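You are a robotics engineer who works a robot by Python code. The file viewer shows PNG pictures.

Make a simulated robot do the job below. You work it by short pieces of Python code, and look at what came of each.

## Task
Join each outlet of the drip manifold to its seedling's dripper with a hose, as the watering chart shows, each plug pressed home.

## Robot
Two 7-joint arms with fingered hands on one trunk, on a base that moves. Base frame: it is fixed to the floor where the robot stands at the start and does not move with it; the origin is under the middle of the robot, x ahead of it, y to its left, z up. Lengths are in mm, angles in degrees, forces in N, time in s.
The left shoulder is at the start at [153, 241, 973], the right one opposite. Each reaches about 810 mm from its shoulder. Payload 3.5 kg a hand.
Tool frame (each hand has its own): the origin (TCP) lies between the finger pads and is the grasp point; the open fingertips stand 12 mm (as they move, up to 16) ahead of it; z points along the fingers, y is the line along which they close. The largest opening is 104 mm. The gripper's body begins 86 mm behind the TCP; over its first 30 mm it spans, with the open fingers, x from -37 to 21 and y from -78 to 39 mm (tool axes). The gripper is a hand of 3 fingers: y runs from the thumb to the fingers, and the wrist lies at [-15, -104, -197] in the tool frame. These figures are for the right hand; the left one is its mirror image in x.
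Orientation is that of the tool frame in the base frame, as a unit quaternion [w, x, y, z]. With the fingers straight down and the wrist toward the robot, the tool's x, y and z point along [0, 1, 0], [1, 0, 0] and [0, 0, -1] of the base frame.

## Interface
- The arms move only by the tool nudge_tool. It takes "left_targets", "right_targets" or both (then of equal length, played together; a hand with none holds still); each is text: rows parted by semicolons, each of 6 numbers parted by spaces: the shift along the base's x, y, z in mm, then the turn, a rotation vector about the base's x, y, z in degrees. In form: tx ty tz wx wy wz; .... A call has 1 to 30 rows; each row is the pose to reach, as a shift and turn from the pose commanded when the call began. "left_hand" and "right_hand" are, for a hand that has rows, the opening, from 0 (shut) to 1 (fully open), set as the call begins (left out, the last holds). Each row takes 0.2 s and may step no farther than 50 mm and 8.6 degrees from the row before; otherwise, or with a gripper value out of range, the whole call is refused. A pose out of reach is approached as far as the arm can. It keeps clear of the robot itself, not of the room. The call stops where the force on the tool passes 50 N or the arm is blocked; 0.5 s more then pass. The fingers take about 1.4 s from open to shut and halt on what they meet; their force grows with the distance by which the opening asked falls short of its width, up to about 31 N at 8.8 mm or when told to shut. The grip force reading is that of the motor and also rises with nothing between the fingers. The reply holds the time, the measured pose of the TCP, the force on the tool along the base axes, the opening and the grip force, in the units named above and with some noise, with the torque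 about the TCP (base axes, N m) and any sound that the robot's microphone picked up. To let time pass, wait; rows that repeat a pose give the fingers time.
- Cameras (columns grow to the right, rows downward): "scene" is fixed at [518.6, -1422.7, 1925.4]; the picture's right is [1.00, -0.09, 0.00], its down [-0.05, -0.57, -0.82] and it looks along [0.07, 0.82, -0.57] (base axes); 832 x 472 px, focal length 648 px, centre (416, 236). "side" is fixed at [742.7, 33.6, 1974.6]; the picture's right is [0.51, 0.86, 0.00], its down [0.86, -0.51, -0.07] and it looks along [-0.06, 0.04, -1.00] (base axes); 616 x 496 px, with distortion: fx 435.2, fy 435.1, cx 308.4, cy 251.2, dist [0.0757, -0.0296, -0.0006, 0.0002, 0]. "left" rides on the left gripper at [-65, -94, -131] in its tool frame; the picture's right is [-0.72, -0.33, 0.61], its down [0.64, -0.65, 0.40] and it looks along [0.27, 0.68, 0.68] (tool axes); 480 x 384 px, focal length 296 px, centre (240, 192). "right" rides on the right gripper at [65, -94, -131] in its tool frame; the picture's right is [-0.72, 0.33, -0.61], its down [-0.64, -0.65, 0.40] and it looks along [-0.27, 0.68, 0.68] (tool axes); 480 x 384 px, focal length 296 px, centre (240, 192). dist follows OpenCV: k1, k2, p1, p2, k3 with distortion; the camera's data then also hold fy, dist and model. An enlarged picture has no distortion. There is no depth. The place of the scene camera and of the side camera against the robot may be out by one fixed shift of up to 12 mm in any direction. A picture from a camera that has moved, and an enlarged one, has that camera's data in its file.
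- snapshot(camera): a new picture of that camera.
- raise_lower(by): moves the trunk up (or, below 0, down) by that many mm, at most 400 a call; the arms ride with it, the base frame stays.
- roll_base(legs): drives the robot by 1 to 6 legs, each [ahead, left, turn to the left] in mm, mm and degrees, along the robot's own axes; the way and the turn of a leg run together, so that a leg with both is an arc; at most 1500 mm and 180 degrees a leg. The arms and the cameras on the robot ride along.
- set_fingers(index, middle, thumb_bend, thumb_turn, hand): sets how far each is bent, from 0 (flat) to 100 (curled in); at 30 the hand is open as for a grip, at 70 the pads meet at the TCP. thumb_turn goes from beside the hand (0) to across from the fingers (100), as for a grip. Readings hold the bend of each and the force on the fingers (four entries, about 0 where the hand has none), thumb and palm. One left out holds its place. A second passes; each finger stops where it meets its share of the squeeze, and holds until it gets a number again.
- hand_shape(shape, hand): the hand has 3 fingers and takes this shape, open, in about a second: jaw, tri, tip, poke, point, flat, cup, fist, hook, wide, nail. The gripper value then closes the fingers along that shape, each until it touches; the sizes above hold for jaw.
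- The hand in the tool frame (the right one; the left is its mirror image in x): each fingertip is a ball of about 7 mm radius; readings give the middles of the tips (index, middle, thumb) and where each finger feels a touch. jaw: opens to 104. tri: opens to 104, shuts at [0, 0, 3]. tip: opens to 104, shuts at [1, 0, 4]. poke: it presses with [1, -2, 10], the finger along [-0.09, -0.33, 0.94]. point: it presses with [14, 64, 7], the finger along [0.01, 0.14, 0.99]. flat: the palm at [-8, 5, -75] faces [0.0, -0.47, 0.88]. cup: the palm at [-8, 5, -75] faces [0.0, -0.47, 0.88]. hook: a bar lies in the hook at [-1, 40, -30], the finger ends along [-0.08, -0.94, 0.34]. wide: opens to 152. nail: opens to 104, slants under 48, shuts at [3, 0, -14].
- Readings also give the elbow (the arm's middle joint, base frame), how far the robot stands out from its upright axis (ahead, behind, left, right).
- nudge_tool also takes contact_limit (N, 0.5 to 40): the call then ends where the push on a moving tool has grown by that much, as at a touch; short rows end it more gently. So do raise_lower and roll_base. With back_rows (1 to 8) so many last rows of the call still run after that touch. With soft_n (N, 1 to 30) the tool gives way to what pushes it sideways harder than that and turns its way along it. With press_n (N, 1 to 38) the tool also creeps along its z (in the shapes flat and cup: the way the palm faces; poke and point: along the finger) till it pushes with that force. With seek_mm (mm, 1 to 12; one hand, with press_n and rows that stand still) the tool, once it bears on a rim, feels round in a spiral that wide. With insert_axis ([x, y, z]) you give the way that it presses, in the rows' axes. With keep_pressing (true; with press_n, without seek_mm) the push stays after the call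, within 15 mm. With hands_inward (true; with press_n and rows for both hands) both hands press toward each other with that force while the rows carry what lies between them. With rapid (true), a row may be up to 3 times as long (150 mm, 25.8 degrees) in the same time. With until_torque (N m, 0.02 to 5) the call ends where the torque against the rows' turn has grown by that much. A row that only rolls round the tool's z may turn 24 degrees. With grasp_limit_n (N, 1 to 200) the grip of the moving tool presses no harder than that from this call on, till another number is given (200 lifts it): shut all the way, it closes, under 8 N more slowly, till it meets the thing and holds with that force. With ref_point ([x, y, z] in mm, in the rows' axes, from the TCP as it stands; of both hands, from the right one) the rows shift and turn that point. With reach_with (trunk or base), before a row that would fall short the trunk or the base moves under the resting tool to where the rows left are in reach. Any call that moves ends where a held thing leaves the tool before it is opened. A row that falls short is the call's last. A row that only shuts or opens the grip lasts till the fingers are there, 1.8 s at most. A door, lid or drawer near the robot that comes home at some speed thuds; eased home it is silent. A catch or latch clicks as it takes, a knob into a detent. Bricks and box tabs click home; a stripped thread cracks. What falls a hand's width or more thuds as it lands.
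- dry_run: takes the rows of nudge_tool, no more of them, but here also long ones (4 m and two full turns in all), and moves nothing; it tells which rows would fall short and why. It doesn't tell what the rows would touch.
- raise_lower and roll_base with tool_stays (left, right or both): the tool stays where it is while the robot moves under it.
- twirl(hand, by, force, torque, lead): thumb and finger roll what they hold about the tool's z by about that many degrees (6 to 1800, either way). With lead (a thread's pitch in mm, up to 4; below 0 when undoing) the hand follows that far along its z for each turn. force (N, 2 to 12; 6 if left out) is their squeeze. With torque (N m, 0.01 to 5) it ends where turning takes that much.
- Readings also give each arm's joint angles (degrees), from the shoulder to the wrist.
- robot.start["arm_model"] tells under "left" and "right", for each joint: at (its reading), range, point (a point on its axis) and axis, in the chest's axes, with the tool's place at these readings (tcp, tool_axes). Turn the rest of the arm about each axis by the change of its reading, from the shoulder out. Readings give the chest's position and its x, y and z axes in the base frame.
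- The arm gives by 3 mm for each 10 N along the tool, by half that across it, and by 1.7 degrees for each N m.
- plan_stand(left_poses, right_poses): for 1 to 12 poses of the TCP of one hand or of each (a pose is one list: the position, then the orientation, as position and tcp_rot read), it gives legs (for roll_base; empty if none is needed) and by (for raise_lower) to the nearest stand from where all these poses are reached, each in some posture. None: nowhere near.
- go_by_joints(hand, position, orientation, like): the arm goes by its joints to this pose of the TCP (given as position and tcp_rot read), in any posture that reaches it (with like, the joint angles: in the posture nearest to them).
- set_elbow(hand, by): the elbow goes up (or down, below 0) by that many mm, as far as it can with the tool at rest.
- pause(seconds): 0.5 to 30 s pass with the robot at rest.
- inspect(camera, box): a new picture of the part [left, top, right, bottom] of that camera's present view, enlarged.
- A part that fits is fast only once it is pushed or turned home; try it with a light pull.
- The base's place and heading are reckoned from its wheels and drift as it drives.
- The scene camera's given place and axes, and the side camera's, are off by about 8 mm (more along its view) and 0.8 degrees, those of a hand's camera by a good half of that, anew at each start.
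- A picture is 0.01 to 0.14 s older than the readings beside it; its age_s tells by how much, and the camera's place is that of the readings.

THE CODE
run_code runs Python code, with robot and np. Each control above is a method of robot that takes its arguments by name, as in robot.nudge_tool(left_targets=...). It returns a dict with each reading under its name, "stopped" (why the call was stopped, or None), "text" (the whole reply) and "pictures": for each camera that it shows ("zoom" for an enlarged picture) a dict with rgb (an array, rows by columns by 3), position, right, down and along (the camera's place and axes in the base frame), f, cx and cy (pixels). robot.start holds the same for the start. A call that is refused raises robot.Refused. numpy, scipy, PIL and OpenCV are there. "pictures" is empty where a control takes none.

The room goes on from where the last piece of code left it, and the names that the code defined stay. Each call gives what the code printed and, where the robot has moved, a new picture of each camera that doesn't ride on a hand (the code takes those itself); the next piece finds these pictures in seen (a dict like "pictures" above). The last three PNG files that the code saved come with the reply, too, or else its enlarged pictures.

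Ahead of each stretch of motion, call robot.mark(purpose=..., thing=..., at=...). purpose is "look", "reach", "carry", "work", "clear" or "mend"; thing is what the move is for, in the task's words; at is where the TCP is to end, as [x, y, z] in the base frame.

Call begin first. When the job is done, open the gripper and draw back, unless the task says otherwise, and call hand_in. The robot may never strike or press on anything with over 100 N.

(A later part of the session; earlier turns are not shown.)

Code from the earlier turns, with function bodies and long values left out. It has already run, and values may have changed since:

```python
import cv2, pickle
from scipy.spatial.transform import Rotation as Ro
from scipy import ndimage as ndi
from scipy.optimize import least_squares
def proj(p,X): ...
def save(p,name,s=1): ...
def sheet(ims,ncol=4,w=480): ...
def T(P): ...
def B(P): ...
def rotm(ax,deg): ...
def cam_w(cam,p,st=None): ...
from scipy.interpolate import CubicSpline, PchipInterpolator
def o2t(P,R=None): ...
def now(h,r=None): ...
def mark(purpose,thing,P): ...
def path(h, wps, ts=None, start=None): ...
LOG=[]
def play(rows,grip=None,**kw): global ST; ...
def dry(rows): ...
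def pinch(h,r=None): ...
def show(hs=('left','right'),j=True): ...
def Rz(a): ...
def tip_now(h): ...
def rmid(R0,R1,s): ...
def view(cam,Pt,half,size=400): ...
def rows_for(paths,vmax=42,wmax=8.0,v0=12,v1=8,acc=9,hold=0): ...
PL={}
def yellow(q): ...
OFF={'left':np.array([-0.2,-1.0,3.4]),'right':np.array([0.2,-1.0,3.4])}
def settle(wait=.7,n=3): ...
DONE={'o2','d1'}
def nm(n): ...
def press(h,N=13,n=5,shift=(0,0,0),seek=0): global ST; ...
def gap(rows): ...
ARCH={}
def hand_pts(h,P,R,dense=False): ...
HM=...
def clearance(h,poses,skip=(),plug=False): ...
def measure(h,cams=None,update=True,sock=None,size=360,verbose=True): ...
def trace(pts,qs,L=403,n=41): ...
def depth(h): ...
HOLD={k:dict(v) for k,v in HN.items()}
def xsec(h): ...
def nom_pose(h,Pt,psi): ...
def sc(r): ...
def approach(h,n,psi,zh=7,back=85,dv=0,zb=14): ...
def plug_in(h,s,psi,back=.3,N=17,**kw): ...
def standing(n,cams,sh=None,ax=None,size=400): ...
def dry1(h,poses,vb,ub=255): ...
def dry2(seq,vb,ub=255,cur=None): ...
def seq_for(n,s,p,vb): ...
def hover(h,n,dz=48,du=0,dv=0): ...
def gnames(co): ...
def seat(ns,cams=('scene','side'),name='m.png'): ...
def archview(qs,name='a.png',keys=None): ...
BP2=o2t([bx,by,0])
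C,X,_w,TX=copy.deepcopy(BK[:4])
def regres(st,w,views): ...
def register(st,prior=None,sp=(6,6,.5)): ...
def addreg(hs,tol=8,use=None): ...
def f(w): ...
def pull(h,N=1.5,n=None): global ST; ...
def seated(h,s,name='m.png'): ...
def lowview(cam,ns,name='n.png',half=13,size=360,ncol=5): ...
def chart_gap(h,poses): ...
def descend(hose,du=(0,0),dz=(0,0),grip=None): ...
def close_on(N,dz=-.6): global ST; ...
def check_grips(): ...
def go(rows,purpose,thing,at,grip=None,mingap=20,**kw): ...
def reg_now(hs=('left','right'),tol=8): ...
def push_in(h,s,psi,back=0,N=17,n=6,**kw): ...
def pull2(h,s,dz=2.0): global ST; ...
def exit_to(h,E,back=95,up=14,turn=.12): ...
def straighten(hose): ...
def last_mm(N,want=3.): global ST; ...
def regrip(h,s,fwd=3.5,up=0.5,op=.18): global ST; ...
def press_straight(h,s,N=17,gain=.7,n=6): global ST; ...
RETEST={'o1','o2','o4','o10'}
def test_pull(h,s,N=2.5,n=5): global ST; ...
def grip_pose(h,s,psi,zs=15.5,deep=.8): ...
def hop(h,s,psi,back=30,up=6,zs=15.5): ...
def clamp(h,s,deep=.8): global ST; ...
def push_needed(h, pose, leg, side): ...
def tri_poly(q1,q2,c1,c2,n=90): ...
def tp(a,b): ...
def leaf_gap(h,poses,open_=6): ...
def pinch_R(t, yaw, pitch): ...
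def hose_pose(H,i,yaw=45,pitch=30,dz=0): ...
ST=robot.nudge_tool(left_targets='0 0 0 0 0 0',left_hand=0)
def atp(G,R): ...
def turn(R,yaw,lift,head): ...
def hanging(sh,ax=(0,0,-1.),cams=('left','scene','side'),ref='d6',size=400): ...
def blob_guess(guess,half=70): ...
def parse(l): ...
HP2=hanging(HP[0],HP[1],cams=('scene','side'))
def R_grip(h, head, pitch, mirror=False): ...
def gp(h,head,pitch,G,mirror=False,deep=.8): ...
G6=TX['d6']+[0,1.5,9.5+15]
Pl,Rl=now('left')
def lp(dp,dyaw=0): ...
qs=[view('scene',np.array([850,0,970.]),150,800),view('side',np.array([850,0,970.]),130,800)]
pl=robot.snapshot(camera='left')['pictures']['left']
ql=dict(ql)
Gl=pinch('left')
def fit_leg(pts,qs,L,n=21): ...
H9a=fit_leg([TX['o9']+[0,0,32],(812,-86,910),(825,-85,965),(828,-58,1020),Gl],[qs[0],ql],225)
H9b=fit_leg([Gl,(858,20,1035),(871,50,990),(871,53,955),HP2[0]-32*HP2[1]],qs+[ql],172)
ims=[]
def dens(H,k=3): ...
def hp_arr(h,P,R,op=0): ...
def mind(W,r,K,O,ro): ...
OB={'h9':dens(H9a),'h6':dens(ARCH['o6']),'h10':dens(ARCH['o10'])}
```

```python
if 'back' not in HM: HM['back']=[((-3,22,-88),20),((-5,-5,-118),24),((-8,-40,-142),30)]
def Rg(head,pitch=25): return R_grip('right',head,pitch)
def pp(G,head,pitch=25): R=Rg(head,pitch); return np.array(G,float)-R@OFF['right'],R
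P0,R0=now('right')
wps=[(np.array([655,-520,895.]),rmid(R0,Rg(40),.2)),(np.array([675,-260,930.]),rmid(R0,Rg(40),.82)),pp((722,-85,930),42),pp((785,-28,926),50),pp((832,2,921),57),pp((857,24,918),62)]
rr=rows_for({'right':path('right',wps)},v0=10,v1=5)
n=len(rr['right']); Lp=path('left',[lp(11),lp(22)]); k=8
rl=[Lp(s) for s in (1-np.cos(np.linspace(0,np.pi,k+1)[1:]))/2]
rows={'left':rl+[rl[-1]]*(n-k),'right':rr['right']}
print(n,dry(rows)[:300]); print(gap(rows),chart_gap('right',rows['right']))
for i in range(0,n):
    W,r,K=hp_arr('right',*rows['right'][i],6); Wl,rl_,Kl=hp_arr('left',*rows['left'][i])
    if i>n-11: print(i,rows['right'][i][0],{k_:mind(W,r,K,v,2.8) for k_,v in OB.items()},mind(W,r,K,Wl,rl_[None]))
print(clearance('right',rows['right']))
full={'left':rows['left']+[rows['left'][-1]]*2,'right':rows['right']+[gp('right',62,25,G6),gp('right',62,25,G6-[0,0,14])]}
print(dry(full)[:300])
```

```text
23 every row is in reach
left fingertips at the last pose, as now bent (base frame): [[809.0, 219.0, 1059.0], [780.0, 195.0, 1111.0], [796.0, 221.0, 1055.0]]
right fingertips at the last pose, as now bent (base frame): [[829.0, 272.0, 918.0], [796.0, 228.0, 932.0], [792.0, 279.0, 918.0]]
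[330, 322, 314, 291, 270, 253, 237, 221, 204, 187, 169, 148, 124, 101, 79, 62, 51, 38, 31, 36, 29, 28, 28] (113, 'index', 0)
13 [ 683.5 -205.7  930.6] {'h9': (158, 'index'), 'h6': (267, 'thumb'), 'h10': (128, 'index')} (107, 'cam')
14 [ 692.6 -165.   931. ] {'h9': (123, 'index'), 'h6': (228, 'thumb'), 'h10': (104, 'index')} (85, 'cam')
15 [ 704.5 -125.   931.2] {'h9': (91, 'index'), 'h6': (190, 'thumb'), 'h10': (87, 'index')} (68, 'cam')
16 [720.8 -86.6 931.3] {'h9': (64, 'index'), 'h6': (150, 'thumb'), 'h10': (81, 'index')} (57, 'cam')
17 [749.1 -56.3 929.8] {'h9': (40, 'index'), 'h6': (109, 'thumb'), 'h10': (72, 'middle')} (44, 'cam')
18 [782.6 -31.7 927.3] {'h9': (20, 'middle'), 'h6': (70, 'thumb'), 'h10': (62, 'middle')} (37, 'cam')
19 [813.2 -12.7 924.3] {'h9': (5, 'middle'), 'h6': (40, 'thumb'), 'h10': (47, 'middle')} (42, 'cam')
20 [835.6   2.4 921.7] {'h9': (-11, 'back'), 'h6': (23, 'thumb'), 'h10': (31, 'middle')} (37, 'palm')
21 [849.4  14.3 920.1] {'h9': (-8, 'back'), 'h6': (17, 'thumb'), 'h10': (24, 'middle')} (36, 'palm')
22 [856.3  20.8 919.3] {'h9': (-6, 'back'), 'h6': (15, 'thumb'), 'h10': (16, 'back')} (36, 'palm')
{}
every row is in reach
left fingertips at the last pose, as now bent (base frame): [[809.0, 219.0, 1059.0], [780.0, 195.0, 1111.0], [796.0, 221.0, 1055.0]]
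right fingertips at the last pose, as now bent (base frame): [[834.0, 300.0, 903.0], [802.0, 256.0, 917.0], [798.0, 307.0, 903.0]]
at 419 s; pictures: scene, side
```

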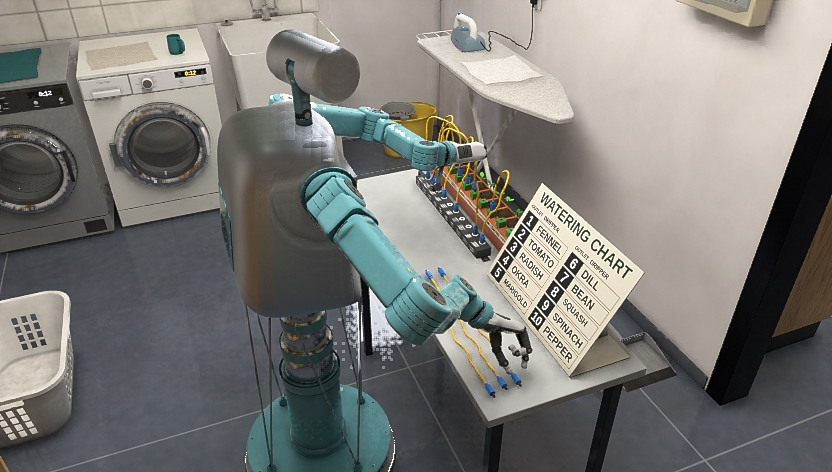

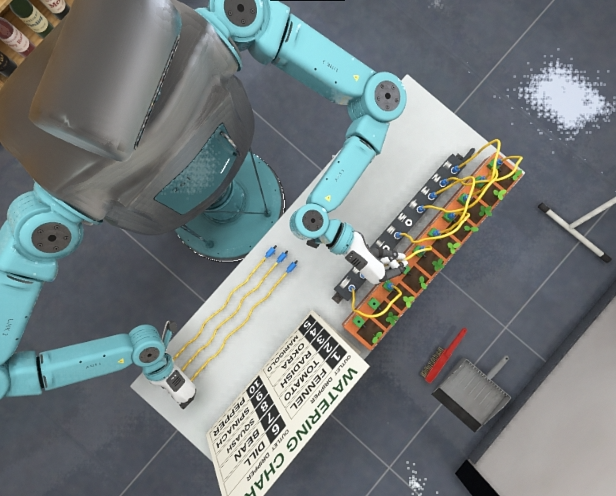

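```python
wps=[(np.array([655,-520,895.]),rmid(R0,Rg(40),.2)),(np.array([675,-260,930.]),rmid(R0,Rg(40),.82)),pp((718,-85,930),41),pp((778,-22,926),46)]
rr=rows_for({'right':path('right',wps)},v0=10,v1=6)
n=len(rr['right']); k=10
rl=[Lp(s) for s in (1-np.cos(np.linspace(0,np.pi,k+1)[1:]))/2]
rows={'left':rl+[rl[-1]]*(n-k),'right':rr['right']}
print(n,gap(rows))
go(rows,'mend','right hand to the plug standing in the SPINACH dripper',rows['right'][-1][0],grip={'right':.25})
reg_now(['left','right'])
r_,ims=standing('d6',['left','right','scene','side'],sh=HP2[0],ax=HP2[1]); save(sheet(ims,4,400),'m.png')
save(sheet([robot.snapshot(camera=c)['pictures'][c]['rgb'] for c in ('left','right')],2,800),'a.png')
```

```text
21 [329, 320, 308, 288, 265, 247, 232, 219, 205, 189, 172, 152, 127, 104, 83, 67, 56, 48, 44, 43, 44]
t 424.0 stopped None {}
  l pinch [ 832.   -24.  1057.1] F [-0.5  0.1 -0.4] w 0.0 g 30.2 tips [[0.0, 3.3, 4.6], [-1.5, -11.1, 2.7]] q [70, 32, -68, 115, 9, -87, 33]
  r pinch [778.1 -22.6 926.9] F [-0.1 -0.2  0.4] w 25.6 g 0.2 tips [[0.4, 20.7, 4.1], [0.5, -21.1, 3.9]] q [46, -6, -82, 81, -31, -79, 157]
left [('d7', [-1.8, 6.0])]
right [('d7', [-0.5, 1.1]), ('o7', [-0.3, 1.6])]
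W [0.4 4.7 0.1] +- [0.4 0.5 0.1] [('l', 'd7', [-1.8, 3.7]), ('r', 'd7', [0.7, -0.1]), ('r', 'o7', [0.8, -0.0])]
  cost 111 rivals [(61, 1.1), (61, 1.1)]
d6 views 4 shoulder [ 0.4  2.4 10. ] tip [-1.   0.1 -0.7] axis deg [ -7.6 -11.5] hex dir 21.218104975211645 sd [0.3 0.3 0.4 0.4 0.4 0.9]
at 424 s; pictures: scene, side, m.png, a.png
```

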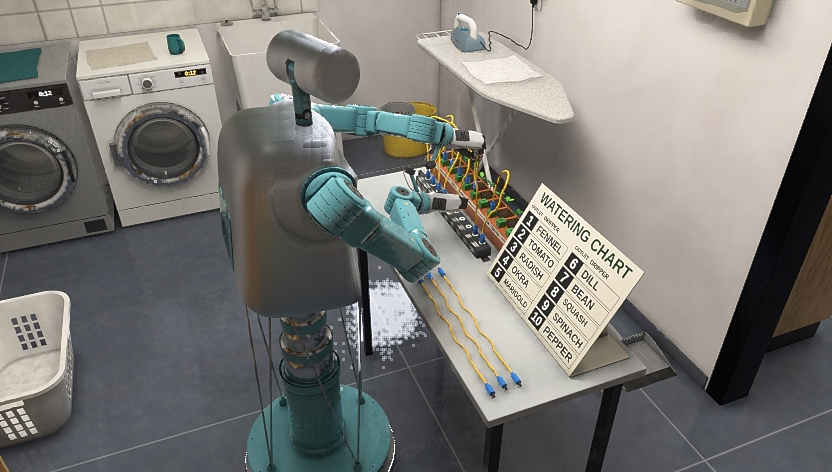

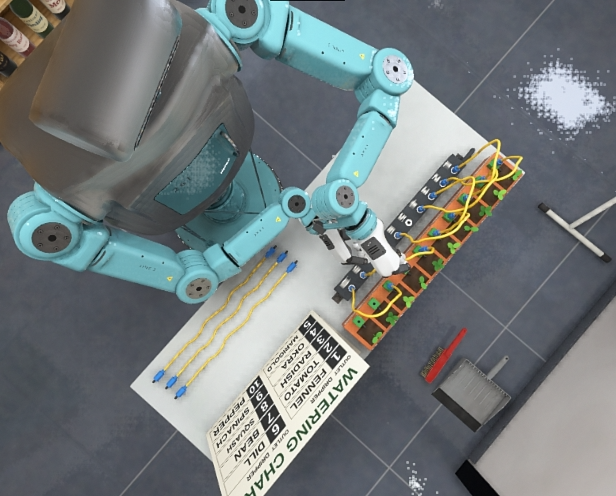

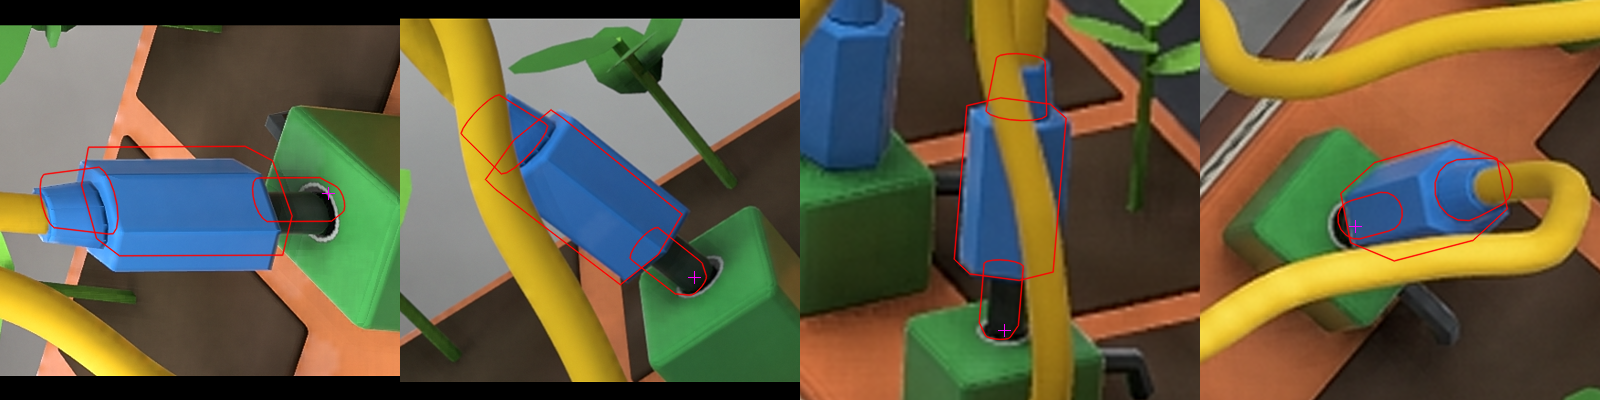

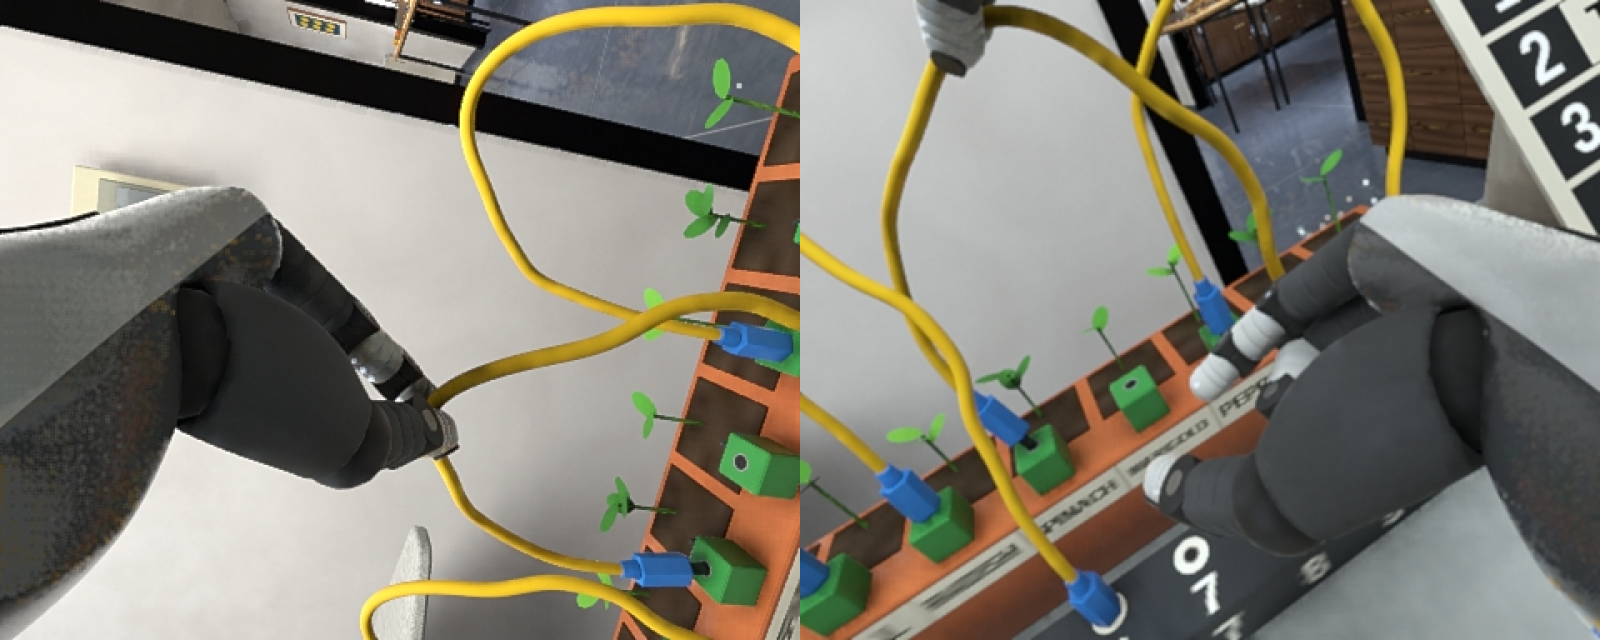

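```python
reg_now(['right']); print('elbow',o2t(np.array(ST['right_elbow']),np.eye(3))[0], ST['right_elbow'])
Pl,Rl=now('left')
wps=[pp((830,13,921),52),pp((856,27,918.5),58)]
rr=rows_for({'right':path('right',wps)},vmax=22,v0=8,v1=4,acc=5); n=len(rr['right'])
rows={'left':[(Pl+np.array([-6,-10,2.5])*s,Rl) for s in (1-np.cos(np.linspace(0,np.pi,n+1)[1:]))/2],'right':rr['right']}
for i in range(n):
    W,r,K=hp_arr('right',*rows['right'][i],9); Wl,rl_,Kl=hp_arr('left',*rows['left'][i])
    print(i,rows['right'][i][0],{k_:mind(W,r,K,v,2.8) for k_,v in OB.items()},mind(W,r,K,Wl,rl_[None]))
print(dry(rows),gap(rows))
```

```text
right [('d7', [0.7, -0.1]), ('o7', [0.8, -0.0])]
W [0.6 5.4 0.1] +- [0.3 0.3 0.1] [('r', 'd7', [0.0, 0.0]), ('r', 'o7', [0.0, 0.0])]
elbow [ 513.3 -352.2 1004.2] [594.6, -186.2, 1004.2]
0 [784.2 -20.1 927.2] {'h9': (28, 'middle'), 'h6': (59, 'thumb'), 'h10': (69, 'index')} (52, 'cam')
1 [795.6 -11.6 925.9] {'h9': (25, 'middle'), 'h6': (46, 'thumb'), 'h10': (62, 'index')} (56, 'cam')
2 [811.   -1.1 924.1] {'h9': (16, 'back'), 'h6': (29, 'thumb'), 'h10': (55, 'index')} (53, 'palm')
3 [827.4   9.1 922.4] {'h9': (5, 'back'), 'h6': (13, 'thumb'), 'h10': (46, 'middle')} (47, 'palm')
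4 [840.3  16.4 921.1] {'h9': (4, 'back'), 'h6': (8, 'thumb'), 'h10': (38, 'middle')} (43, 'palm')
5 [849.7  21.2 920.3] {'h9': (4, 'back'), 'h6': (7, 'thumb'), 'h10': (30, 'back')} (42, 'palm')
6 [855.1  23.8 919.8] {'h9': (3, 'back'), 'h6': (8, 'thumb'), 'h10': (24, 'back')} (41, 'palm')
every row is in reach
left fingertips at the last pose, as now bent (base frame): [[807.0, 208.0, 1061.0], [778.0, 184.0, 1113.0], [793.0, 210.0, 1057.0]]
right fingertips at the last pose, as now bent (base frame): [[828.0, 274.0, 918.0], [791.0, 233.0, 931.0], [788.0, 284.0, 918.0]] [46, 50, 45, 39, 35, 34, 33]
at 424 s; pictures: scene, side, 2137_zoom.png, 2138_zoom.png, 2139_zoom.png
```

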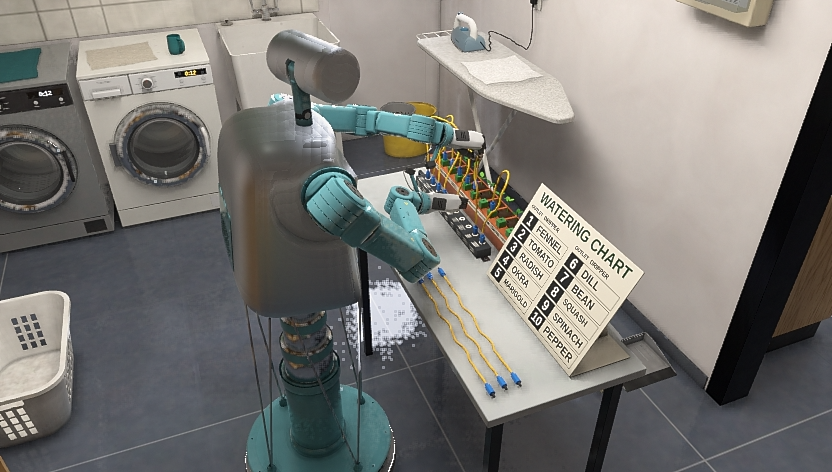

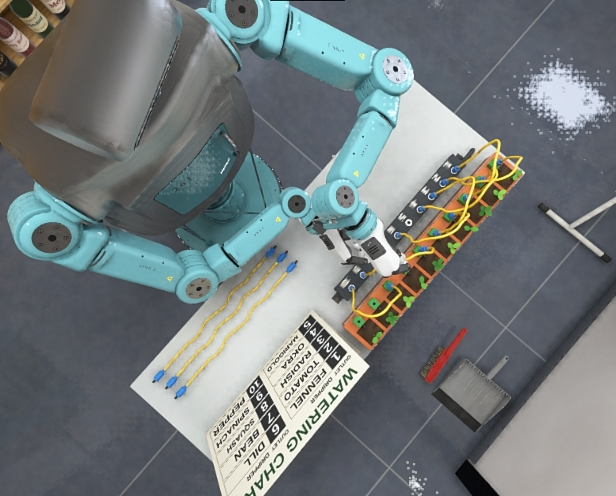

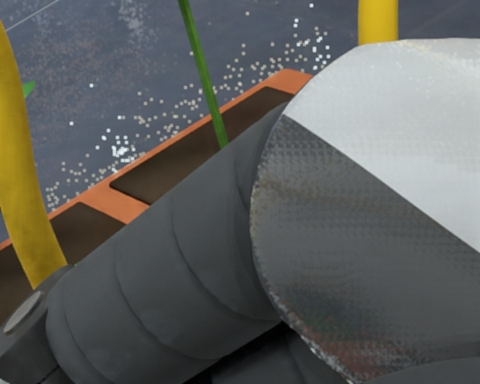

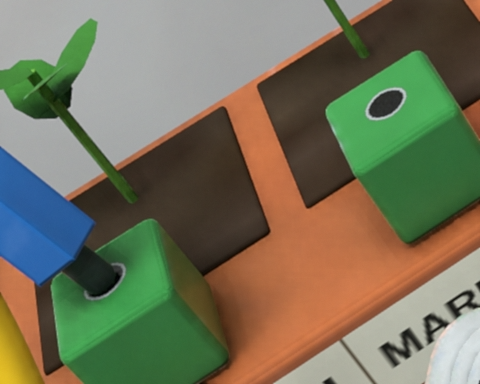

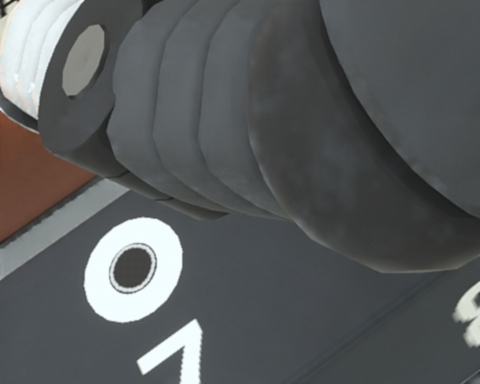

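```python
go(rows,'mend','right hand to the plug standing in the SPINACH dripper',rows['right'][-1][0])
reg_now(['right'])
r_,ims=standing('d6',['left','right','scene','side'],sh=TX['d6']+[0,1,10],ax=np.array([0,-.05,-1.])); save(sheet(ims,4,400),'m.png')
save(sheet([robot.snapshot(camera=c)['pictures'][c]['rgb'] for c in ('left','right')],2,800),'a.png')
print(pinch('right')-TX['d6'])
```

```text
t 425.8 stopped None {}
  l pinch [ 827.4  -35.7 1059.1] F [ 0.7 -0.1 -0.8] w 0.0 g 30.6 tips [[0.0, 3.3, 4.6], [-1.5, -11.1, 2.7]] q [70, 30, -68, 116, 8, -89, 33]
  r pinch [857.2  27.3 917.3] F [ 0.2 -1.1 -0.6] w 25.6 g 0.1 tips [[0.4, 20.7, 4.1], [0.5, -21.1, 3.9]] q [57, -13, -82, 54, -23, -50, 160]
right [('o8', [-0.3, 0.4])]
W [0.9 5.2 0.1] +- [0.3 0.3 0.1] [('r', 'o8', [-0.0, 0.0])]
  cost 75 rivals [(48, 2.0), (48, 2.0)]
d6 views 4 shoulder [ 0.1  1.2 10.4] tip [-0.2  0.7 -0.6] axis deg [-1.6 -2.7] hex dir 20.745804972640897 sd [0.3 0.3 0.4 0.3 0.4 0.8]
[-12.9 -20.3  24.8]
at 426 s; pictures: scene, side, m.png, a.png
```

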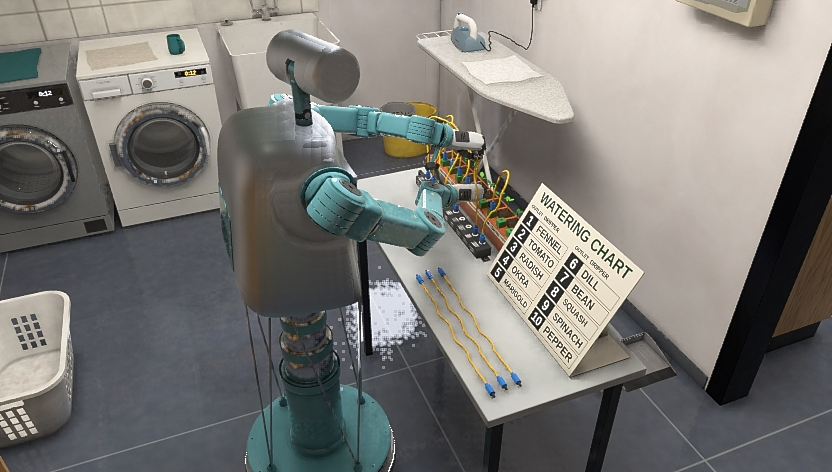

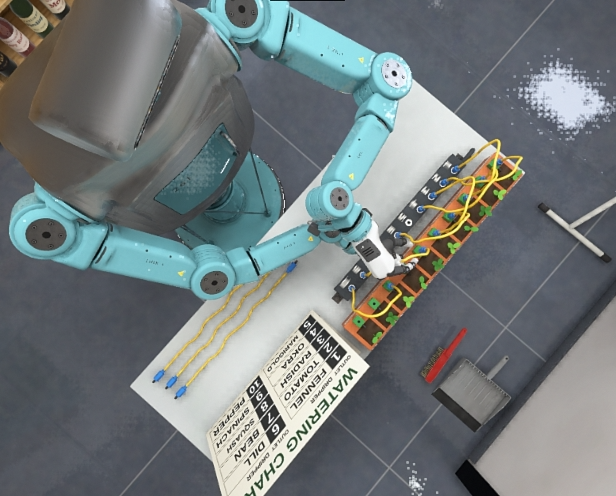

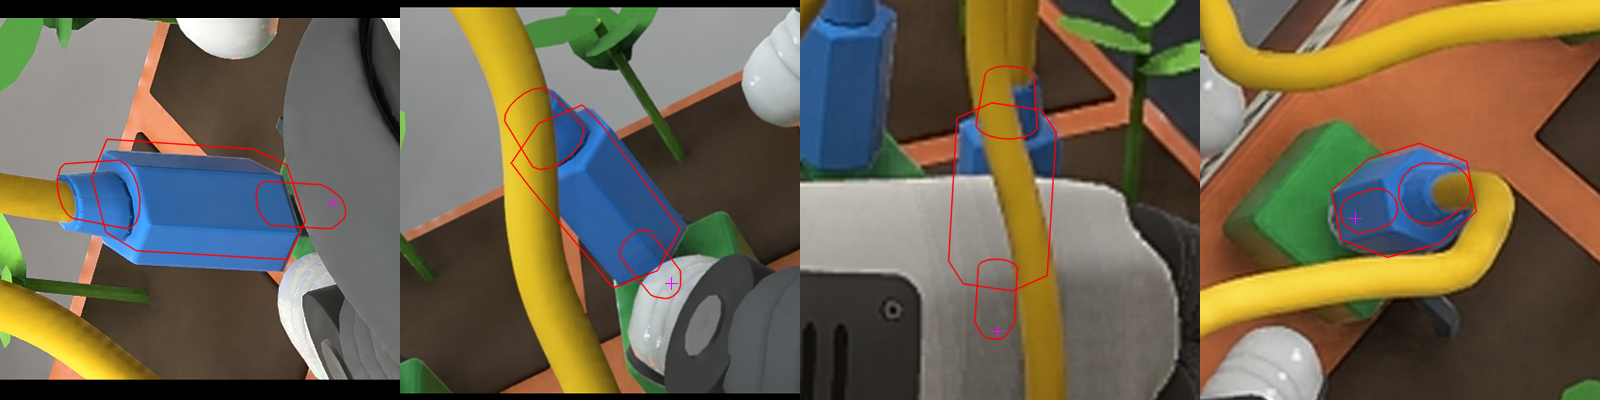

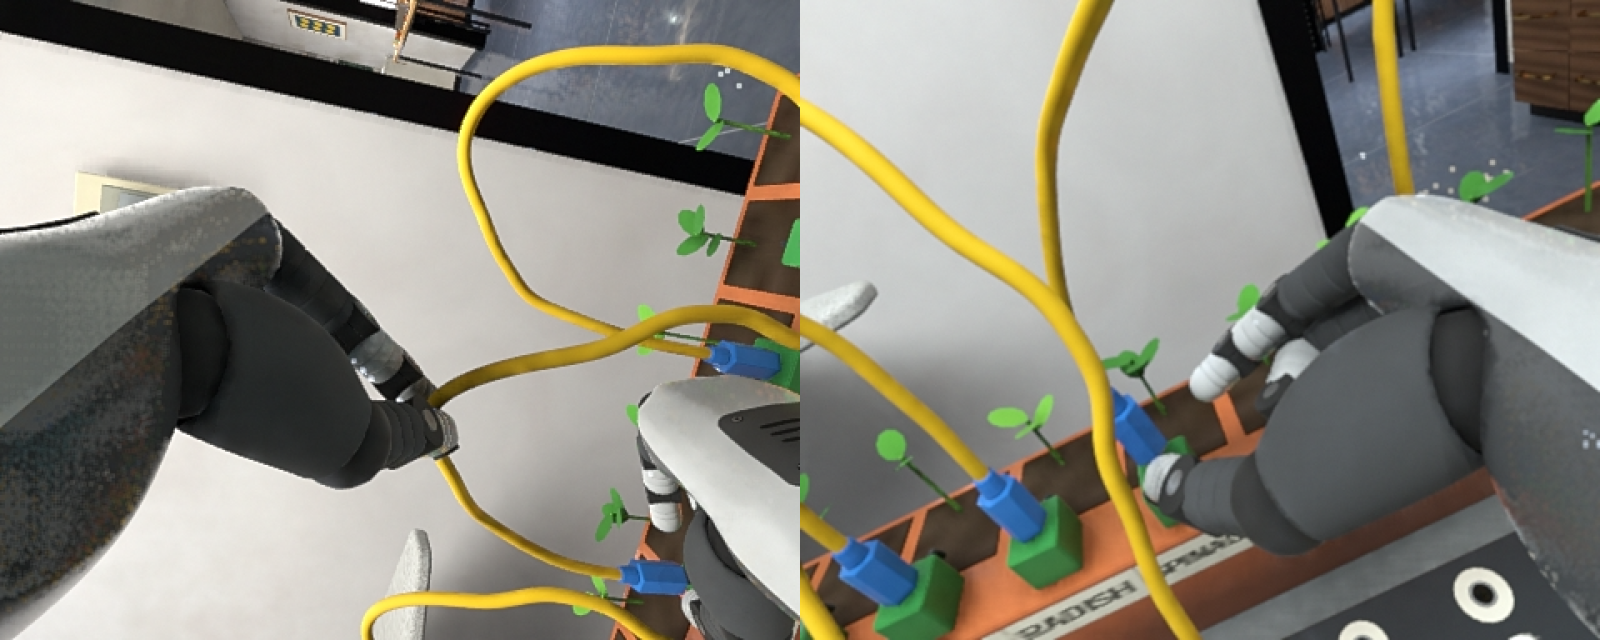

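```python
s_,a_,x_=r_
G6=s_-15.5*a_
E=gp('right',66,25,G6,deep=1.0)
rows=rows_for({'right':path('right',[E])},vmax=10,v0=6,v1=3,acc=3)
for p_ in rows['right']:
    W,r,K=hp_arr('right',*p_,8); print({k_:mind(W,r,K,v,2.8) for k_,v in OB.items()})
go(rows,'mend','grip the plug standing in the SPINACH dripper',E[0],grip={'right':.22})
r_,ims=standing('d6',['left','right','side'],sh=s_,ax=a_); save(sheet(ims,4,400),'m.png')
s_,a_,x_=r_; print('pinch - grip point',pinch('right')-(s_-15.5*a_))
```

```text
{'h9': (4, 'back'), 'h6': (6, 'thumb'), 'h10': (19, 'back')}
{'h9': (6, 'back'), 'h6': (3, 'thumb'), 'h10': (16, 'back')}
{'h9': (8, 'back'), 'h6': (1, 'thumb'), 'h10': (16, 'back')}
{'h9': (8, 'back'), 'h6': (0, 'thumb'), 'h10': (17, 'back')}
t 426.9 stopped None {}
  l pinch [ 827.6  -35.8 1059. ] F [-0.7 -0.7 -0.2] w 0.0 g 31.2 tips [[0.0, 3.3, 4.6], [-1.5, -11.1, 2.7]] q [70, 30, -68, 116, 8, -89, 33]
  r pinch [870.8  50.2 919.2] F [-0.   0.3  0. ] w 23.5 g 0.0 tips [[0.9, 18.1, 3.4], [0.0, -20.2, 3.3]] q [60, -16, -82, 43, -22, -36, 159]
  cost 60 rivals [(31, 2.6), (31, 2.6)]
d6 views 3 shoulder [-0.6  0.9 10.7] tip [-1.   0.3 -0.3] axis deg [-2.  -3.3] hex dir 21.91260348803784 sd [0.3 0.4 0.5 0.4 0.4 1.2]
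pinch - grip point [0.5 1.1 0.5]
at 427 s; pictures: scene, side, m.png
```

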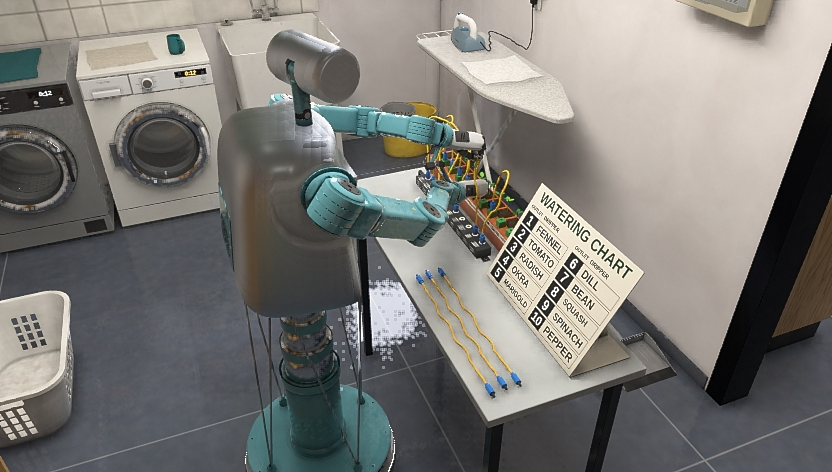

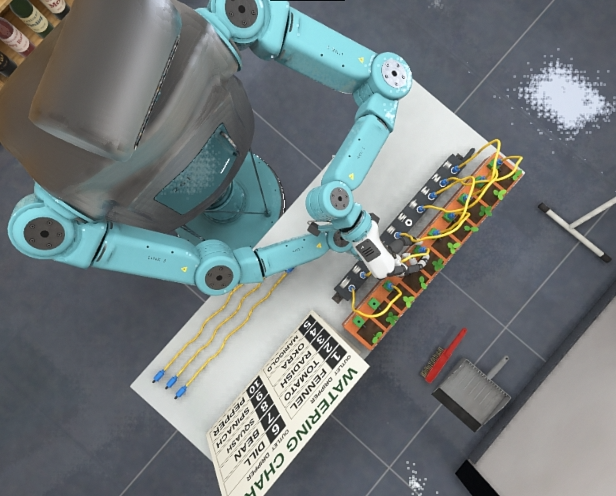

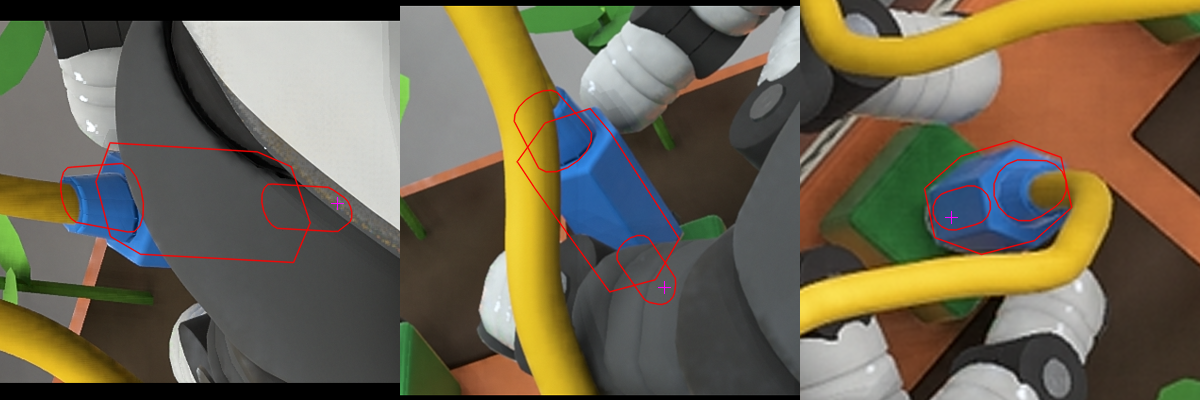

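```python
h='right'
ST=robot.nudge_tool(right_targets='0 0 0 0 0 0',right_hand=0); LOG.append(ST['text'])
if ST['right_gripper_force']<10: ST=robot.nudge_tool(right_targets='0 0 0 0 0 0',right_hand=0); LOG.append(ST['text'])
settle(.3); show(('right',))
P,R=now(h); HOLD[h]=dict(sh=R.T@(s_-P),ax=R.T@a_,x=R.T@x_)
ims=measure(h,cams=['right','side'],sock='d6',size=400); depth(h)
try: xsec(h)
except Exception as e: print(e)
save(sheet(ims,2,400),'m.png')
```

```text
t 428.2 stopped None {}
  r pinch [872.1  49.  919.4] F [-0.2  0.8 -0.5] w 10.7 g 30.5 tips [[0.9, 12.6, 4.1], [0.1, -11.2, 1.8]] q [60, -16, -82, 43, -22, -36, 159]
  cost 30 rivals [(0, 1.0), (0, 1.0)]
right views 2 shift [ 0.1 -1.7 -0.3] sd [0.4 0.4 0.7 0.5 0.6 1.9] offs [-0.3  0.1 -0.1  0.2] tip [ 1.2 -0.7 -0.5] axis deg [ 2.8 -1.6]
right grip: from shoulder 16.6 plug ahead of tips -1.9 w 10.7
index [  3.3  13.  -15.8] touch [  3.4   9.2 -16.1] thumb [  1.3 -10.8 -17. ] touch [  0.8  -5.7 -16.9] hex x dir deg from ahead 42.42562150750646
at 428 s; pictures: scene, side, m.png
```

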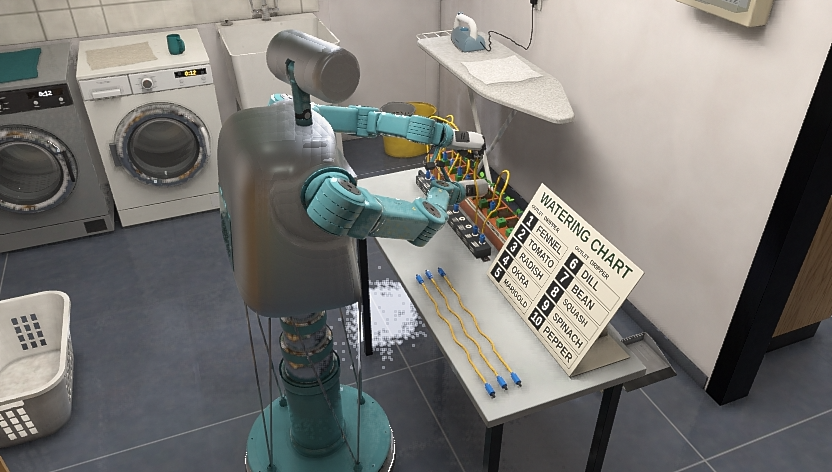

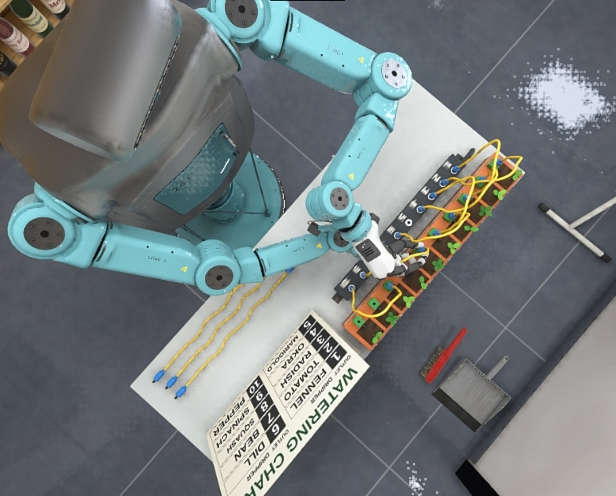

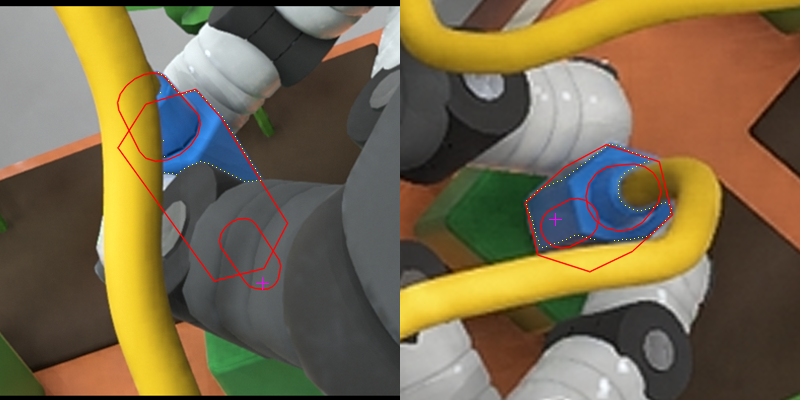

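```python
h='right'; P,R=now(h); Pl,Rl=now('left'); d=tip_now(h)-TX['d6']; c=np.array([-d[0]*.75,-d[1]*.75,0])
mark('work','press plug into the SPINACH dripper',P+[0,0,-10])
rows={'right':[(P+c+[0,0,z],R) for z in (0,-2.5,-5.5)],'left':[(Pl+np.array([2,4,-8.])*s,Rl) for s in (.3,.7,1)]}
play(rows,contact_limit=6); show(('right',),False); d=tip_now(h)-TX['d6']; print('tip',d,ST.get('heard'))
if not(ST['stopped'] and d[2]>-3.5):
    F=T(ST[h+'_wrist_force']); F[2]=0
    press(h,17,n=6,shift=np.clip(F*.15,-.6,.6)); print('tip',tip_now(h)-TX['d6'],'F',T(ST[h+'_wrist_force']),ST['right_grip_width'],ST['right_gripper_force'])
    if 'snap' in str(ST.get('heard')): print(test_pull(h,'d6'))
```

```text
t 429.2 stopped None {}
  r pinch [871.8  50.4 916.6] F [0.7 0.4 3. ] w 10.1 g 30.8 tips [[0.9, 12.6, 4.1], [0.1, -11.2, 1.8]]
tip [ 0.9  0.7 -3.4] None
press: None 430.6 heard snap
tip [  2.5   0.7 -11.6] F [ 0.1 -3.1 14.9] 10.5 31.0
pull: moved [ 0.  -0.6  9.9] F [-1.4 -0.2 -1.1] mean [-1.31, -0.71, 1.15] pop None
False
at 432 s; pictures: scene, side
```

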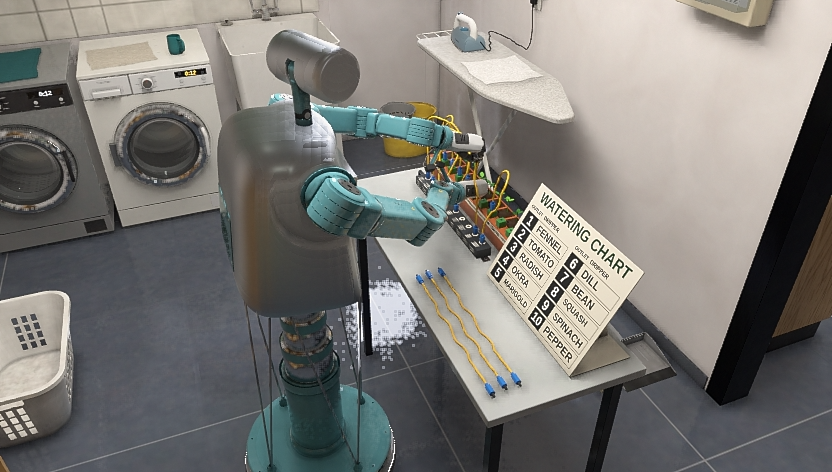

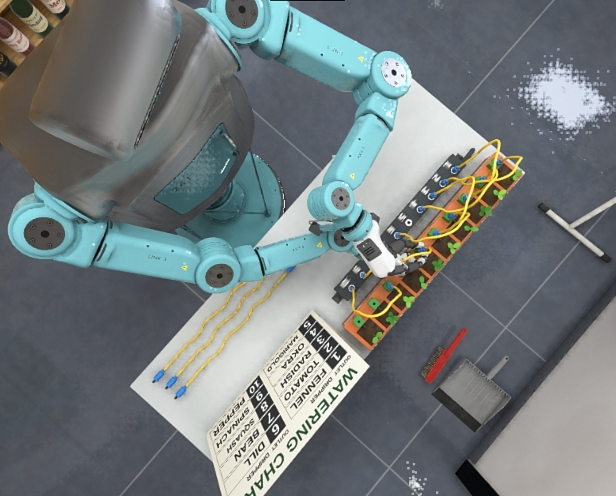

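```python
h='right'; settle(.2); P,R=now(h); d=tip_now(h)-TX['d6']; print(d)
mark('work','lift the freed plug clear of the SPINACH dripper',P+[0,0,4.5-d[2]])
play({h:[(P+[-d[0]*.3,-d[1]*.3,(4.5-d[2])*.6],R),(P+[-d[0]*.6,-d[1]*.6,4.5-d[2]],R)]}); settle(.4); show((h,),False); print(ST.get('heard'))
reg_now(['right'])
ims=measure(h,cams=['right','side','left'],sock='d6',size=400); depth(h); xsec(h)
save(sheet(ims,3,400),'m.png')
```

```text
[ 1.1  0.  -3.3]
t 433.0 stopped None {}
  r pinch [871.9  50.3 922.8] F [ 0.2 -0.9  0. ] w 9.8 g 30.8 tips [[0.7, 12.1, 4.1], [0.3, -11.4, 2.6]]
None
right []
  cost 48 rivals [(3, 4.7)]
right views 3 shift [-0.6  0.1  0.2] sd [0.4 0.4 0.5 0.5 0.5 1.7] offs [-0.5  0.2 -0.1 -0.6  0.2 -1. ] tip [-0.3 -0.8  3.3] axis deg [ 0.9 -3.9]
right grip: from shoulder 16.2 plug ahead of tips -1.9 w 9.8
index [  3.4  13.  -15.8] touch [  2.2   9.9 -15.7] thumb [  2.1 -10.5 -16.5] touch [  1.1  -5.3 -16.3] hex x dir deg from ahead 48.51272096446732
at 435 s; pictures: scene, side, m.png
```

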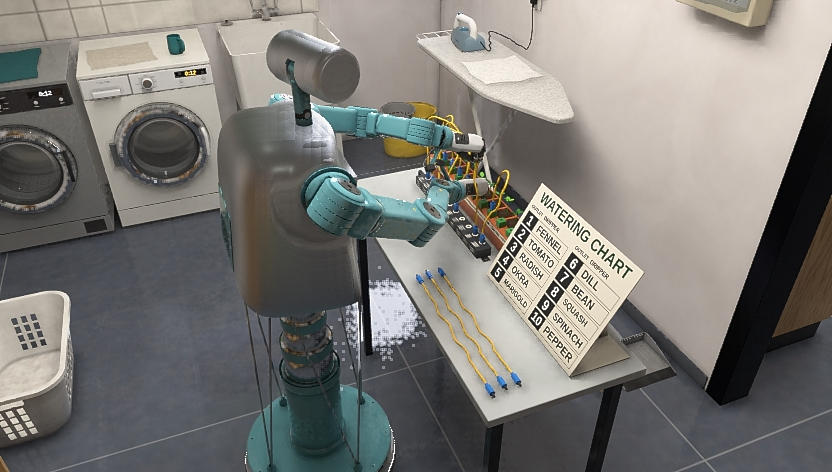

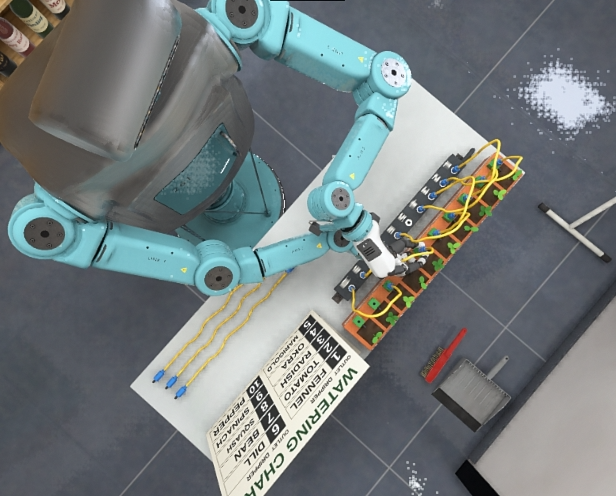

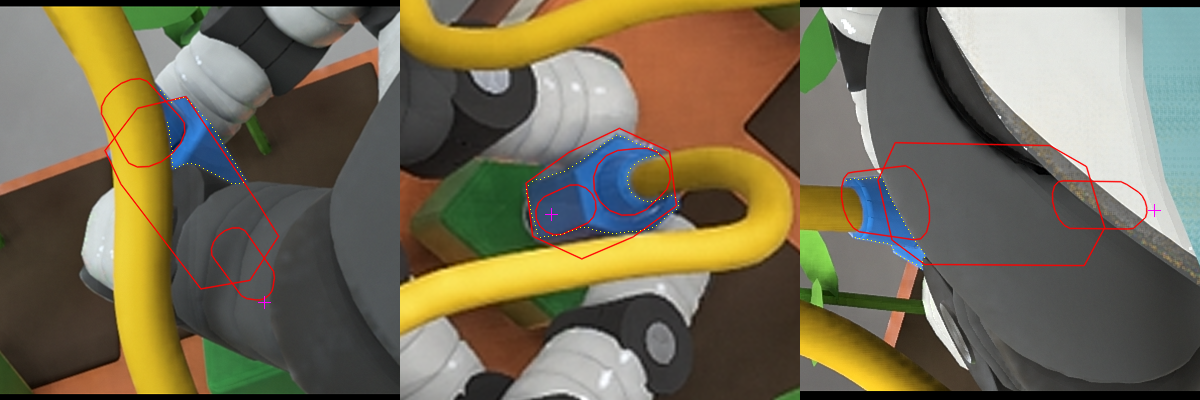

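```python
def reenter(h,s,gain=.7,N=17,depth_=6):
    P,R=now(h); a=R@HOLD[h]['ax']; k=np.cross(a,[0,0,-1.]); rv=k/np.linalg.norm(k)*np.arctan2(np.linalg.norm(k),-a[2])*gain
    R1=Ro.from_rotvec(rv).as_matrix()@R; tl=HOLD[h]['sh']+11*HOLD[h]['ax']; z0=(tip_now(h)-TX[s])[2]
    mark('work',f'press plug into {nm(s)}',TX[s]+[0,0,12])
    play({h:[(TX[s]+[0,0,z]-R1@tl,R1) for z in (min(z0,3),.5,-2.5,-depth_)]},contact_limit=6); show((h,),False); d=tip_now(h)-TX[s]; print('tip',d,ST.get('heard'))
    if ST['stopped'] and d[2]>-3: print('NOT ENTERED'); return False
    F=T(ST[h+'_wrist_force']); F[2]=0
    press(h,N,n=6,shift=np.clip(F*.15,-.6,.6)); print('tip',tip_now(h)-TX[s],'F',T(ST[h+'_wrist_force']),ST[h+'_grip_width'],ST[h+'_gripper_force'])
    if 'snap' not in str(ST.get('heard')): print('NO SNAP'); return False
    return test_pull(h,s)
print(reenter('right','d6'))
```

```text
t 435.8 stopped None {}
  r pinch [873.5  49.3 915.2] F [ 0.5 -0.7  3.7] w 9.9 g 31.1 tips [[0.7, 12.1, 4.1], [0.3, -11.4, 2.6]]
tip [ 1.2 -0.4 -4.5] None
press: None 437.2 heard snap
tip [ -0.   -0.4 -12.5] F [ 1.6 -3.5 14.9] 9.8 30.8
pull: moved [0.6 0.1 4.4] F [-1.2 -0.7 -6.3] mean [0.46, -0.54, -1.62] None None
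True
at 438 s; pictures: scene, side
```

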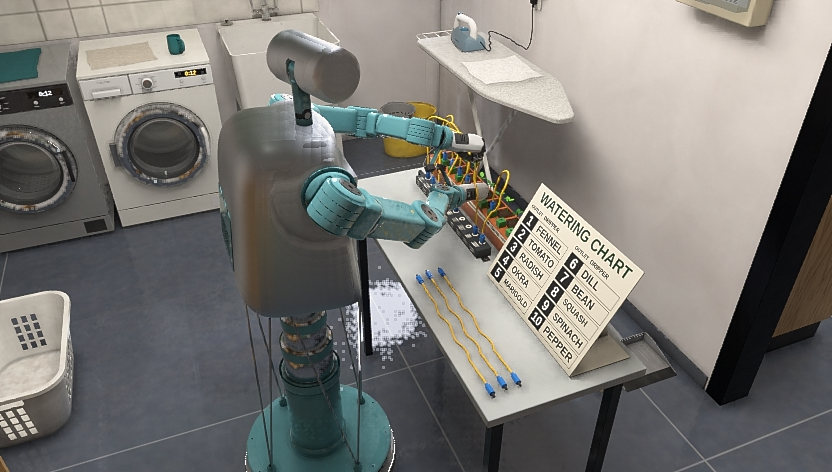

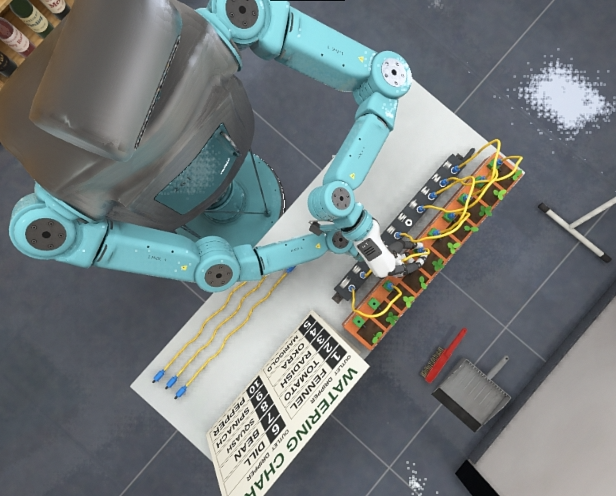

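```python
print(sorted(DONE),RETEST,[k for k in PL])
P,R=now('right'); Gr=pinch('right'); ER=hover('right','B3R',40); EL=hover('left','B3L',40)
wr=[pp((858,29,Gr[2]+2),59),pp((830,13,920),52),pp((778,-22,926),46),pp((718,-85,930),41),(np.array([675,-260,925.]),rmid(ER[1],Rg(40),.8)),(np.array([655,-520,885.]),rmid(ER[1],Rg(40),.2)),ER]
rr=rows_for({'right':path('right',wr)},v0=5,acc=6)['right']; rr=[(P,R)]*2+rr
Pl,Rl=now('left')
wl=[(Pl-Rl[:,2]*32+[0,0,6],Rl),(np.array([765,-85,1090.]),rmid(Rl,EL[1],.3)),(np.array([690,-165,980.]),rmid(Rl,EL[1],.8)),EL]
best=None
for vm in (42,30,24,20,17):
    rl=rows_for({'left':path('left',wl)},vmax=vm,v0=5,acc=3,wmax=8*vm/42)['left']; rl=[(Pl,Rl)]*2+rl
    n=max(len(rl),len(rr)); rows={'left':rl+[rl[-1]]*(n-len(rl)),'right':rr+[rr[-1]]*(n-len(rr))}
    print(vm,len(rl),len(rr),gap(rows))
```

```text
['d1', 'd2', 'd3', 'd4', 'd5', 'd6', 'd8', 'o1', 'o10', 'o2', 'o3', 'o4', 'o6', 'o9'] {'o1', 'o4', 'o2'} ['A4L', 'A4R', 'A3L', 'A3R', 'RL', 'A2L', 'A2R', 'A1L', 'A1R', 'B5L', 'B5R', 'B4L', 'B4R']
42 22 28 [37, 37, 41, 47, 55, 61, 69, 82, 97, 103, 87, 62, 28, -8, -38, -35, -32, -38, -34, -23, -7, 14, 41, 66, 82, 98, 109, 115]
30 22 28 [37, 37, 41, 47, 55, 62, 70, 83, 98, 100, 85, 61, 28, -6, -35, -34, -31, -37, -34, -23, -7, 14, 41, 66, 82, 98, 109, 115]
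24 23 28 [37, 37, 42, 48, 56, 62, 71, 85, 99, 100, 86, 65, 36, 8, -12, -17, -17, -16, -19, -13, 0, 18, 41, 66, 82, 98, 109, 115]
20 26 28 [37, 37, 41, 47, 55, 61, 69, 82, 96, 103, 88, 67, 45, 22, 0, -17, -27, -27, -18, -7, 7, 24, 44, 64, 82, 98, 109, 115]
17 28 28 [37, 37, 42, 47, 56, 62, 70, 81, 94, 102, 86, 66, 46, 26, 8, -3, -8, -8, -3, 6, 17, 33, 51, 70, 86, 100, 110, 115]
at 438 s; pictures: none, as the robot has not moved
```

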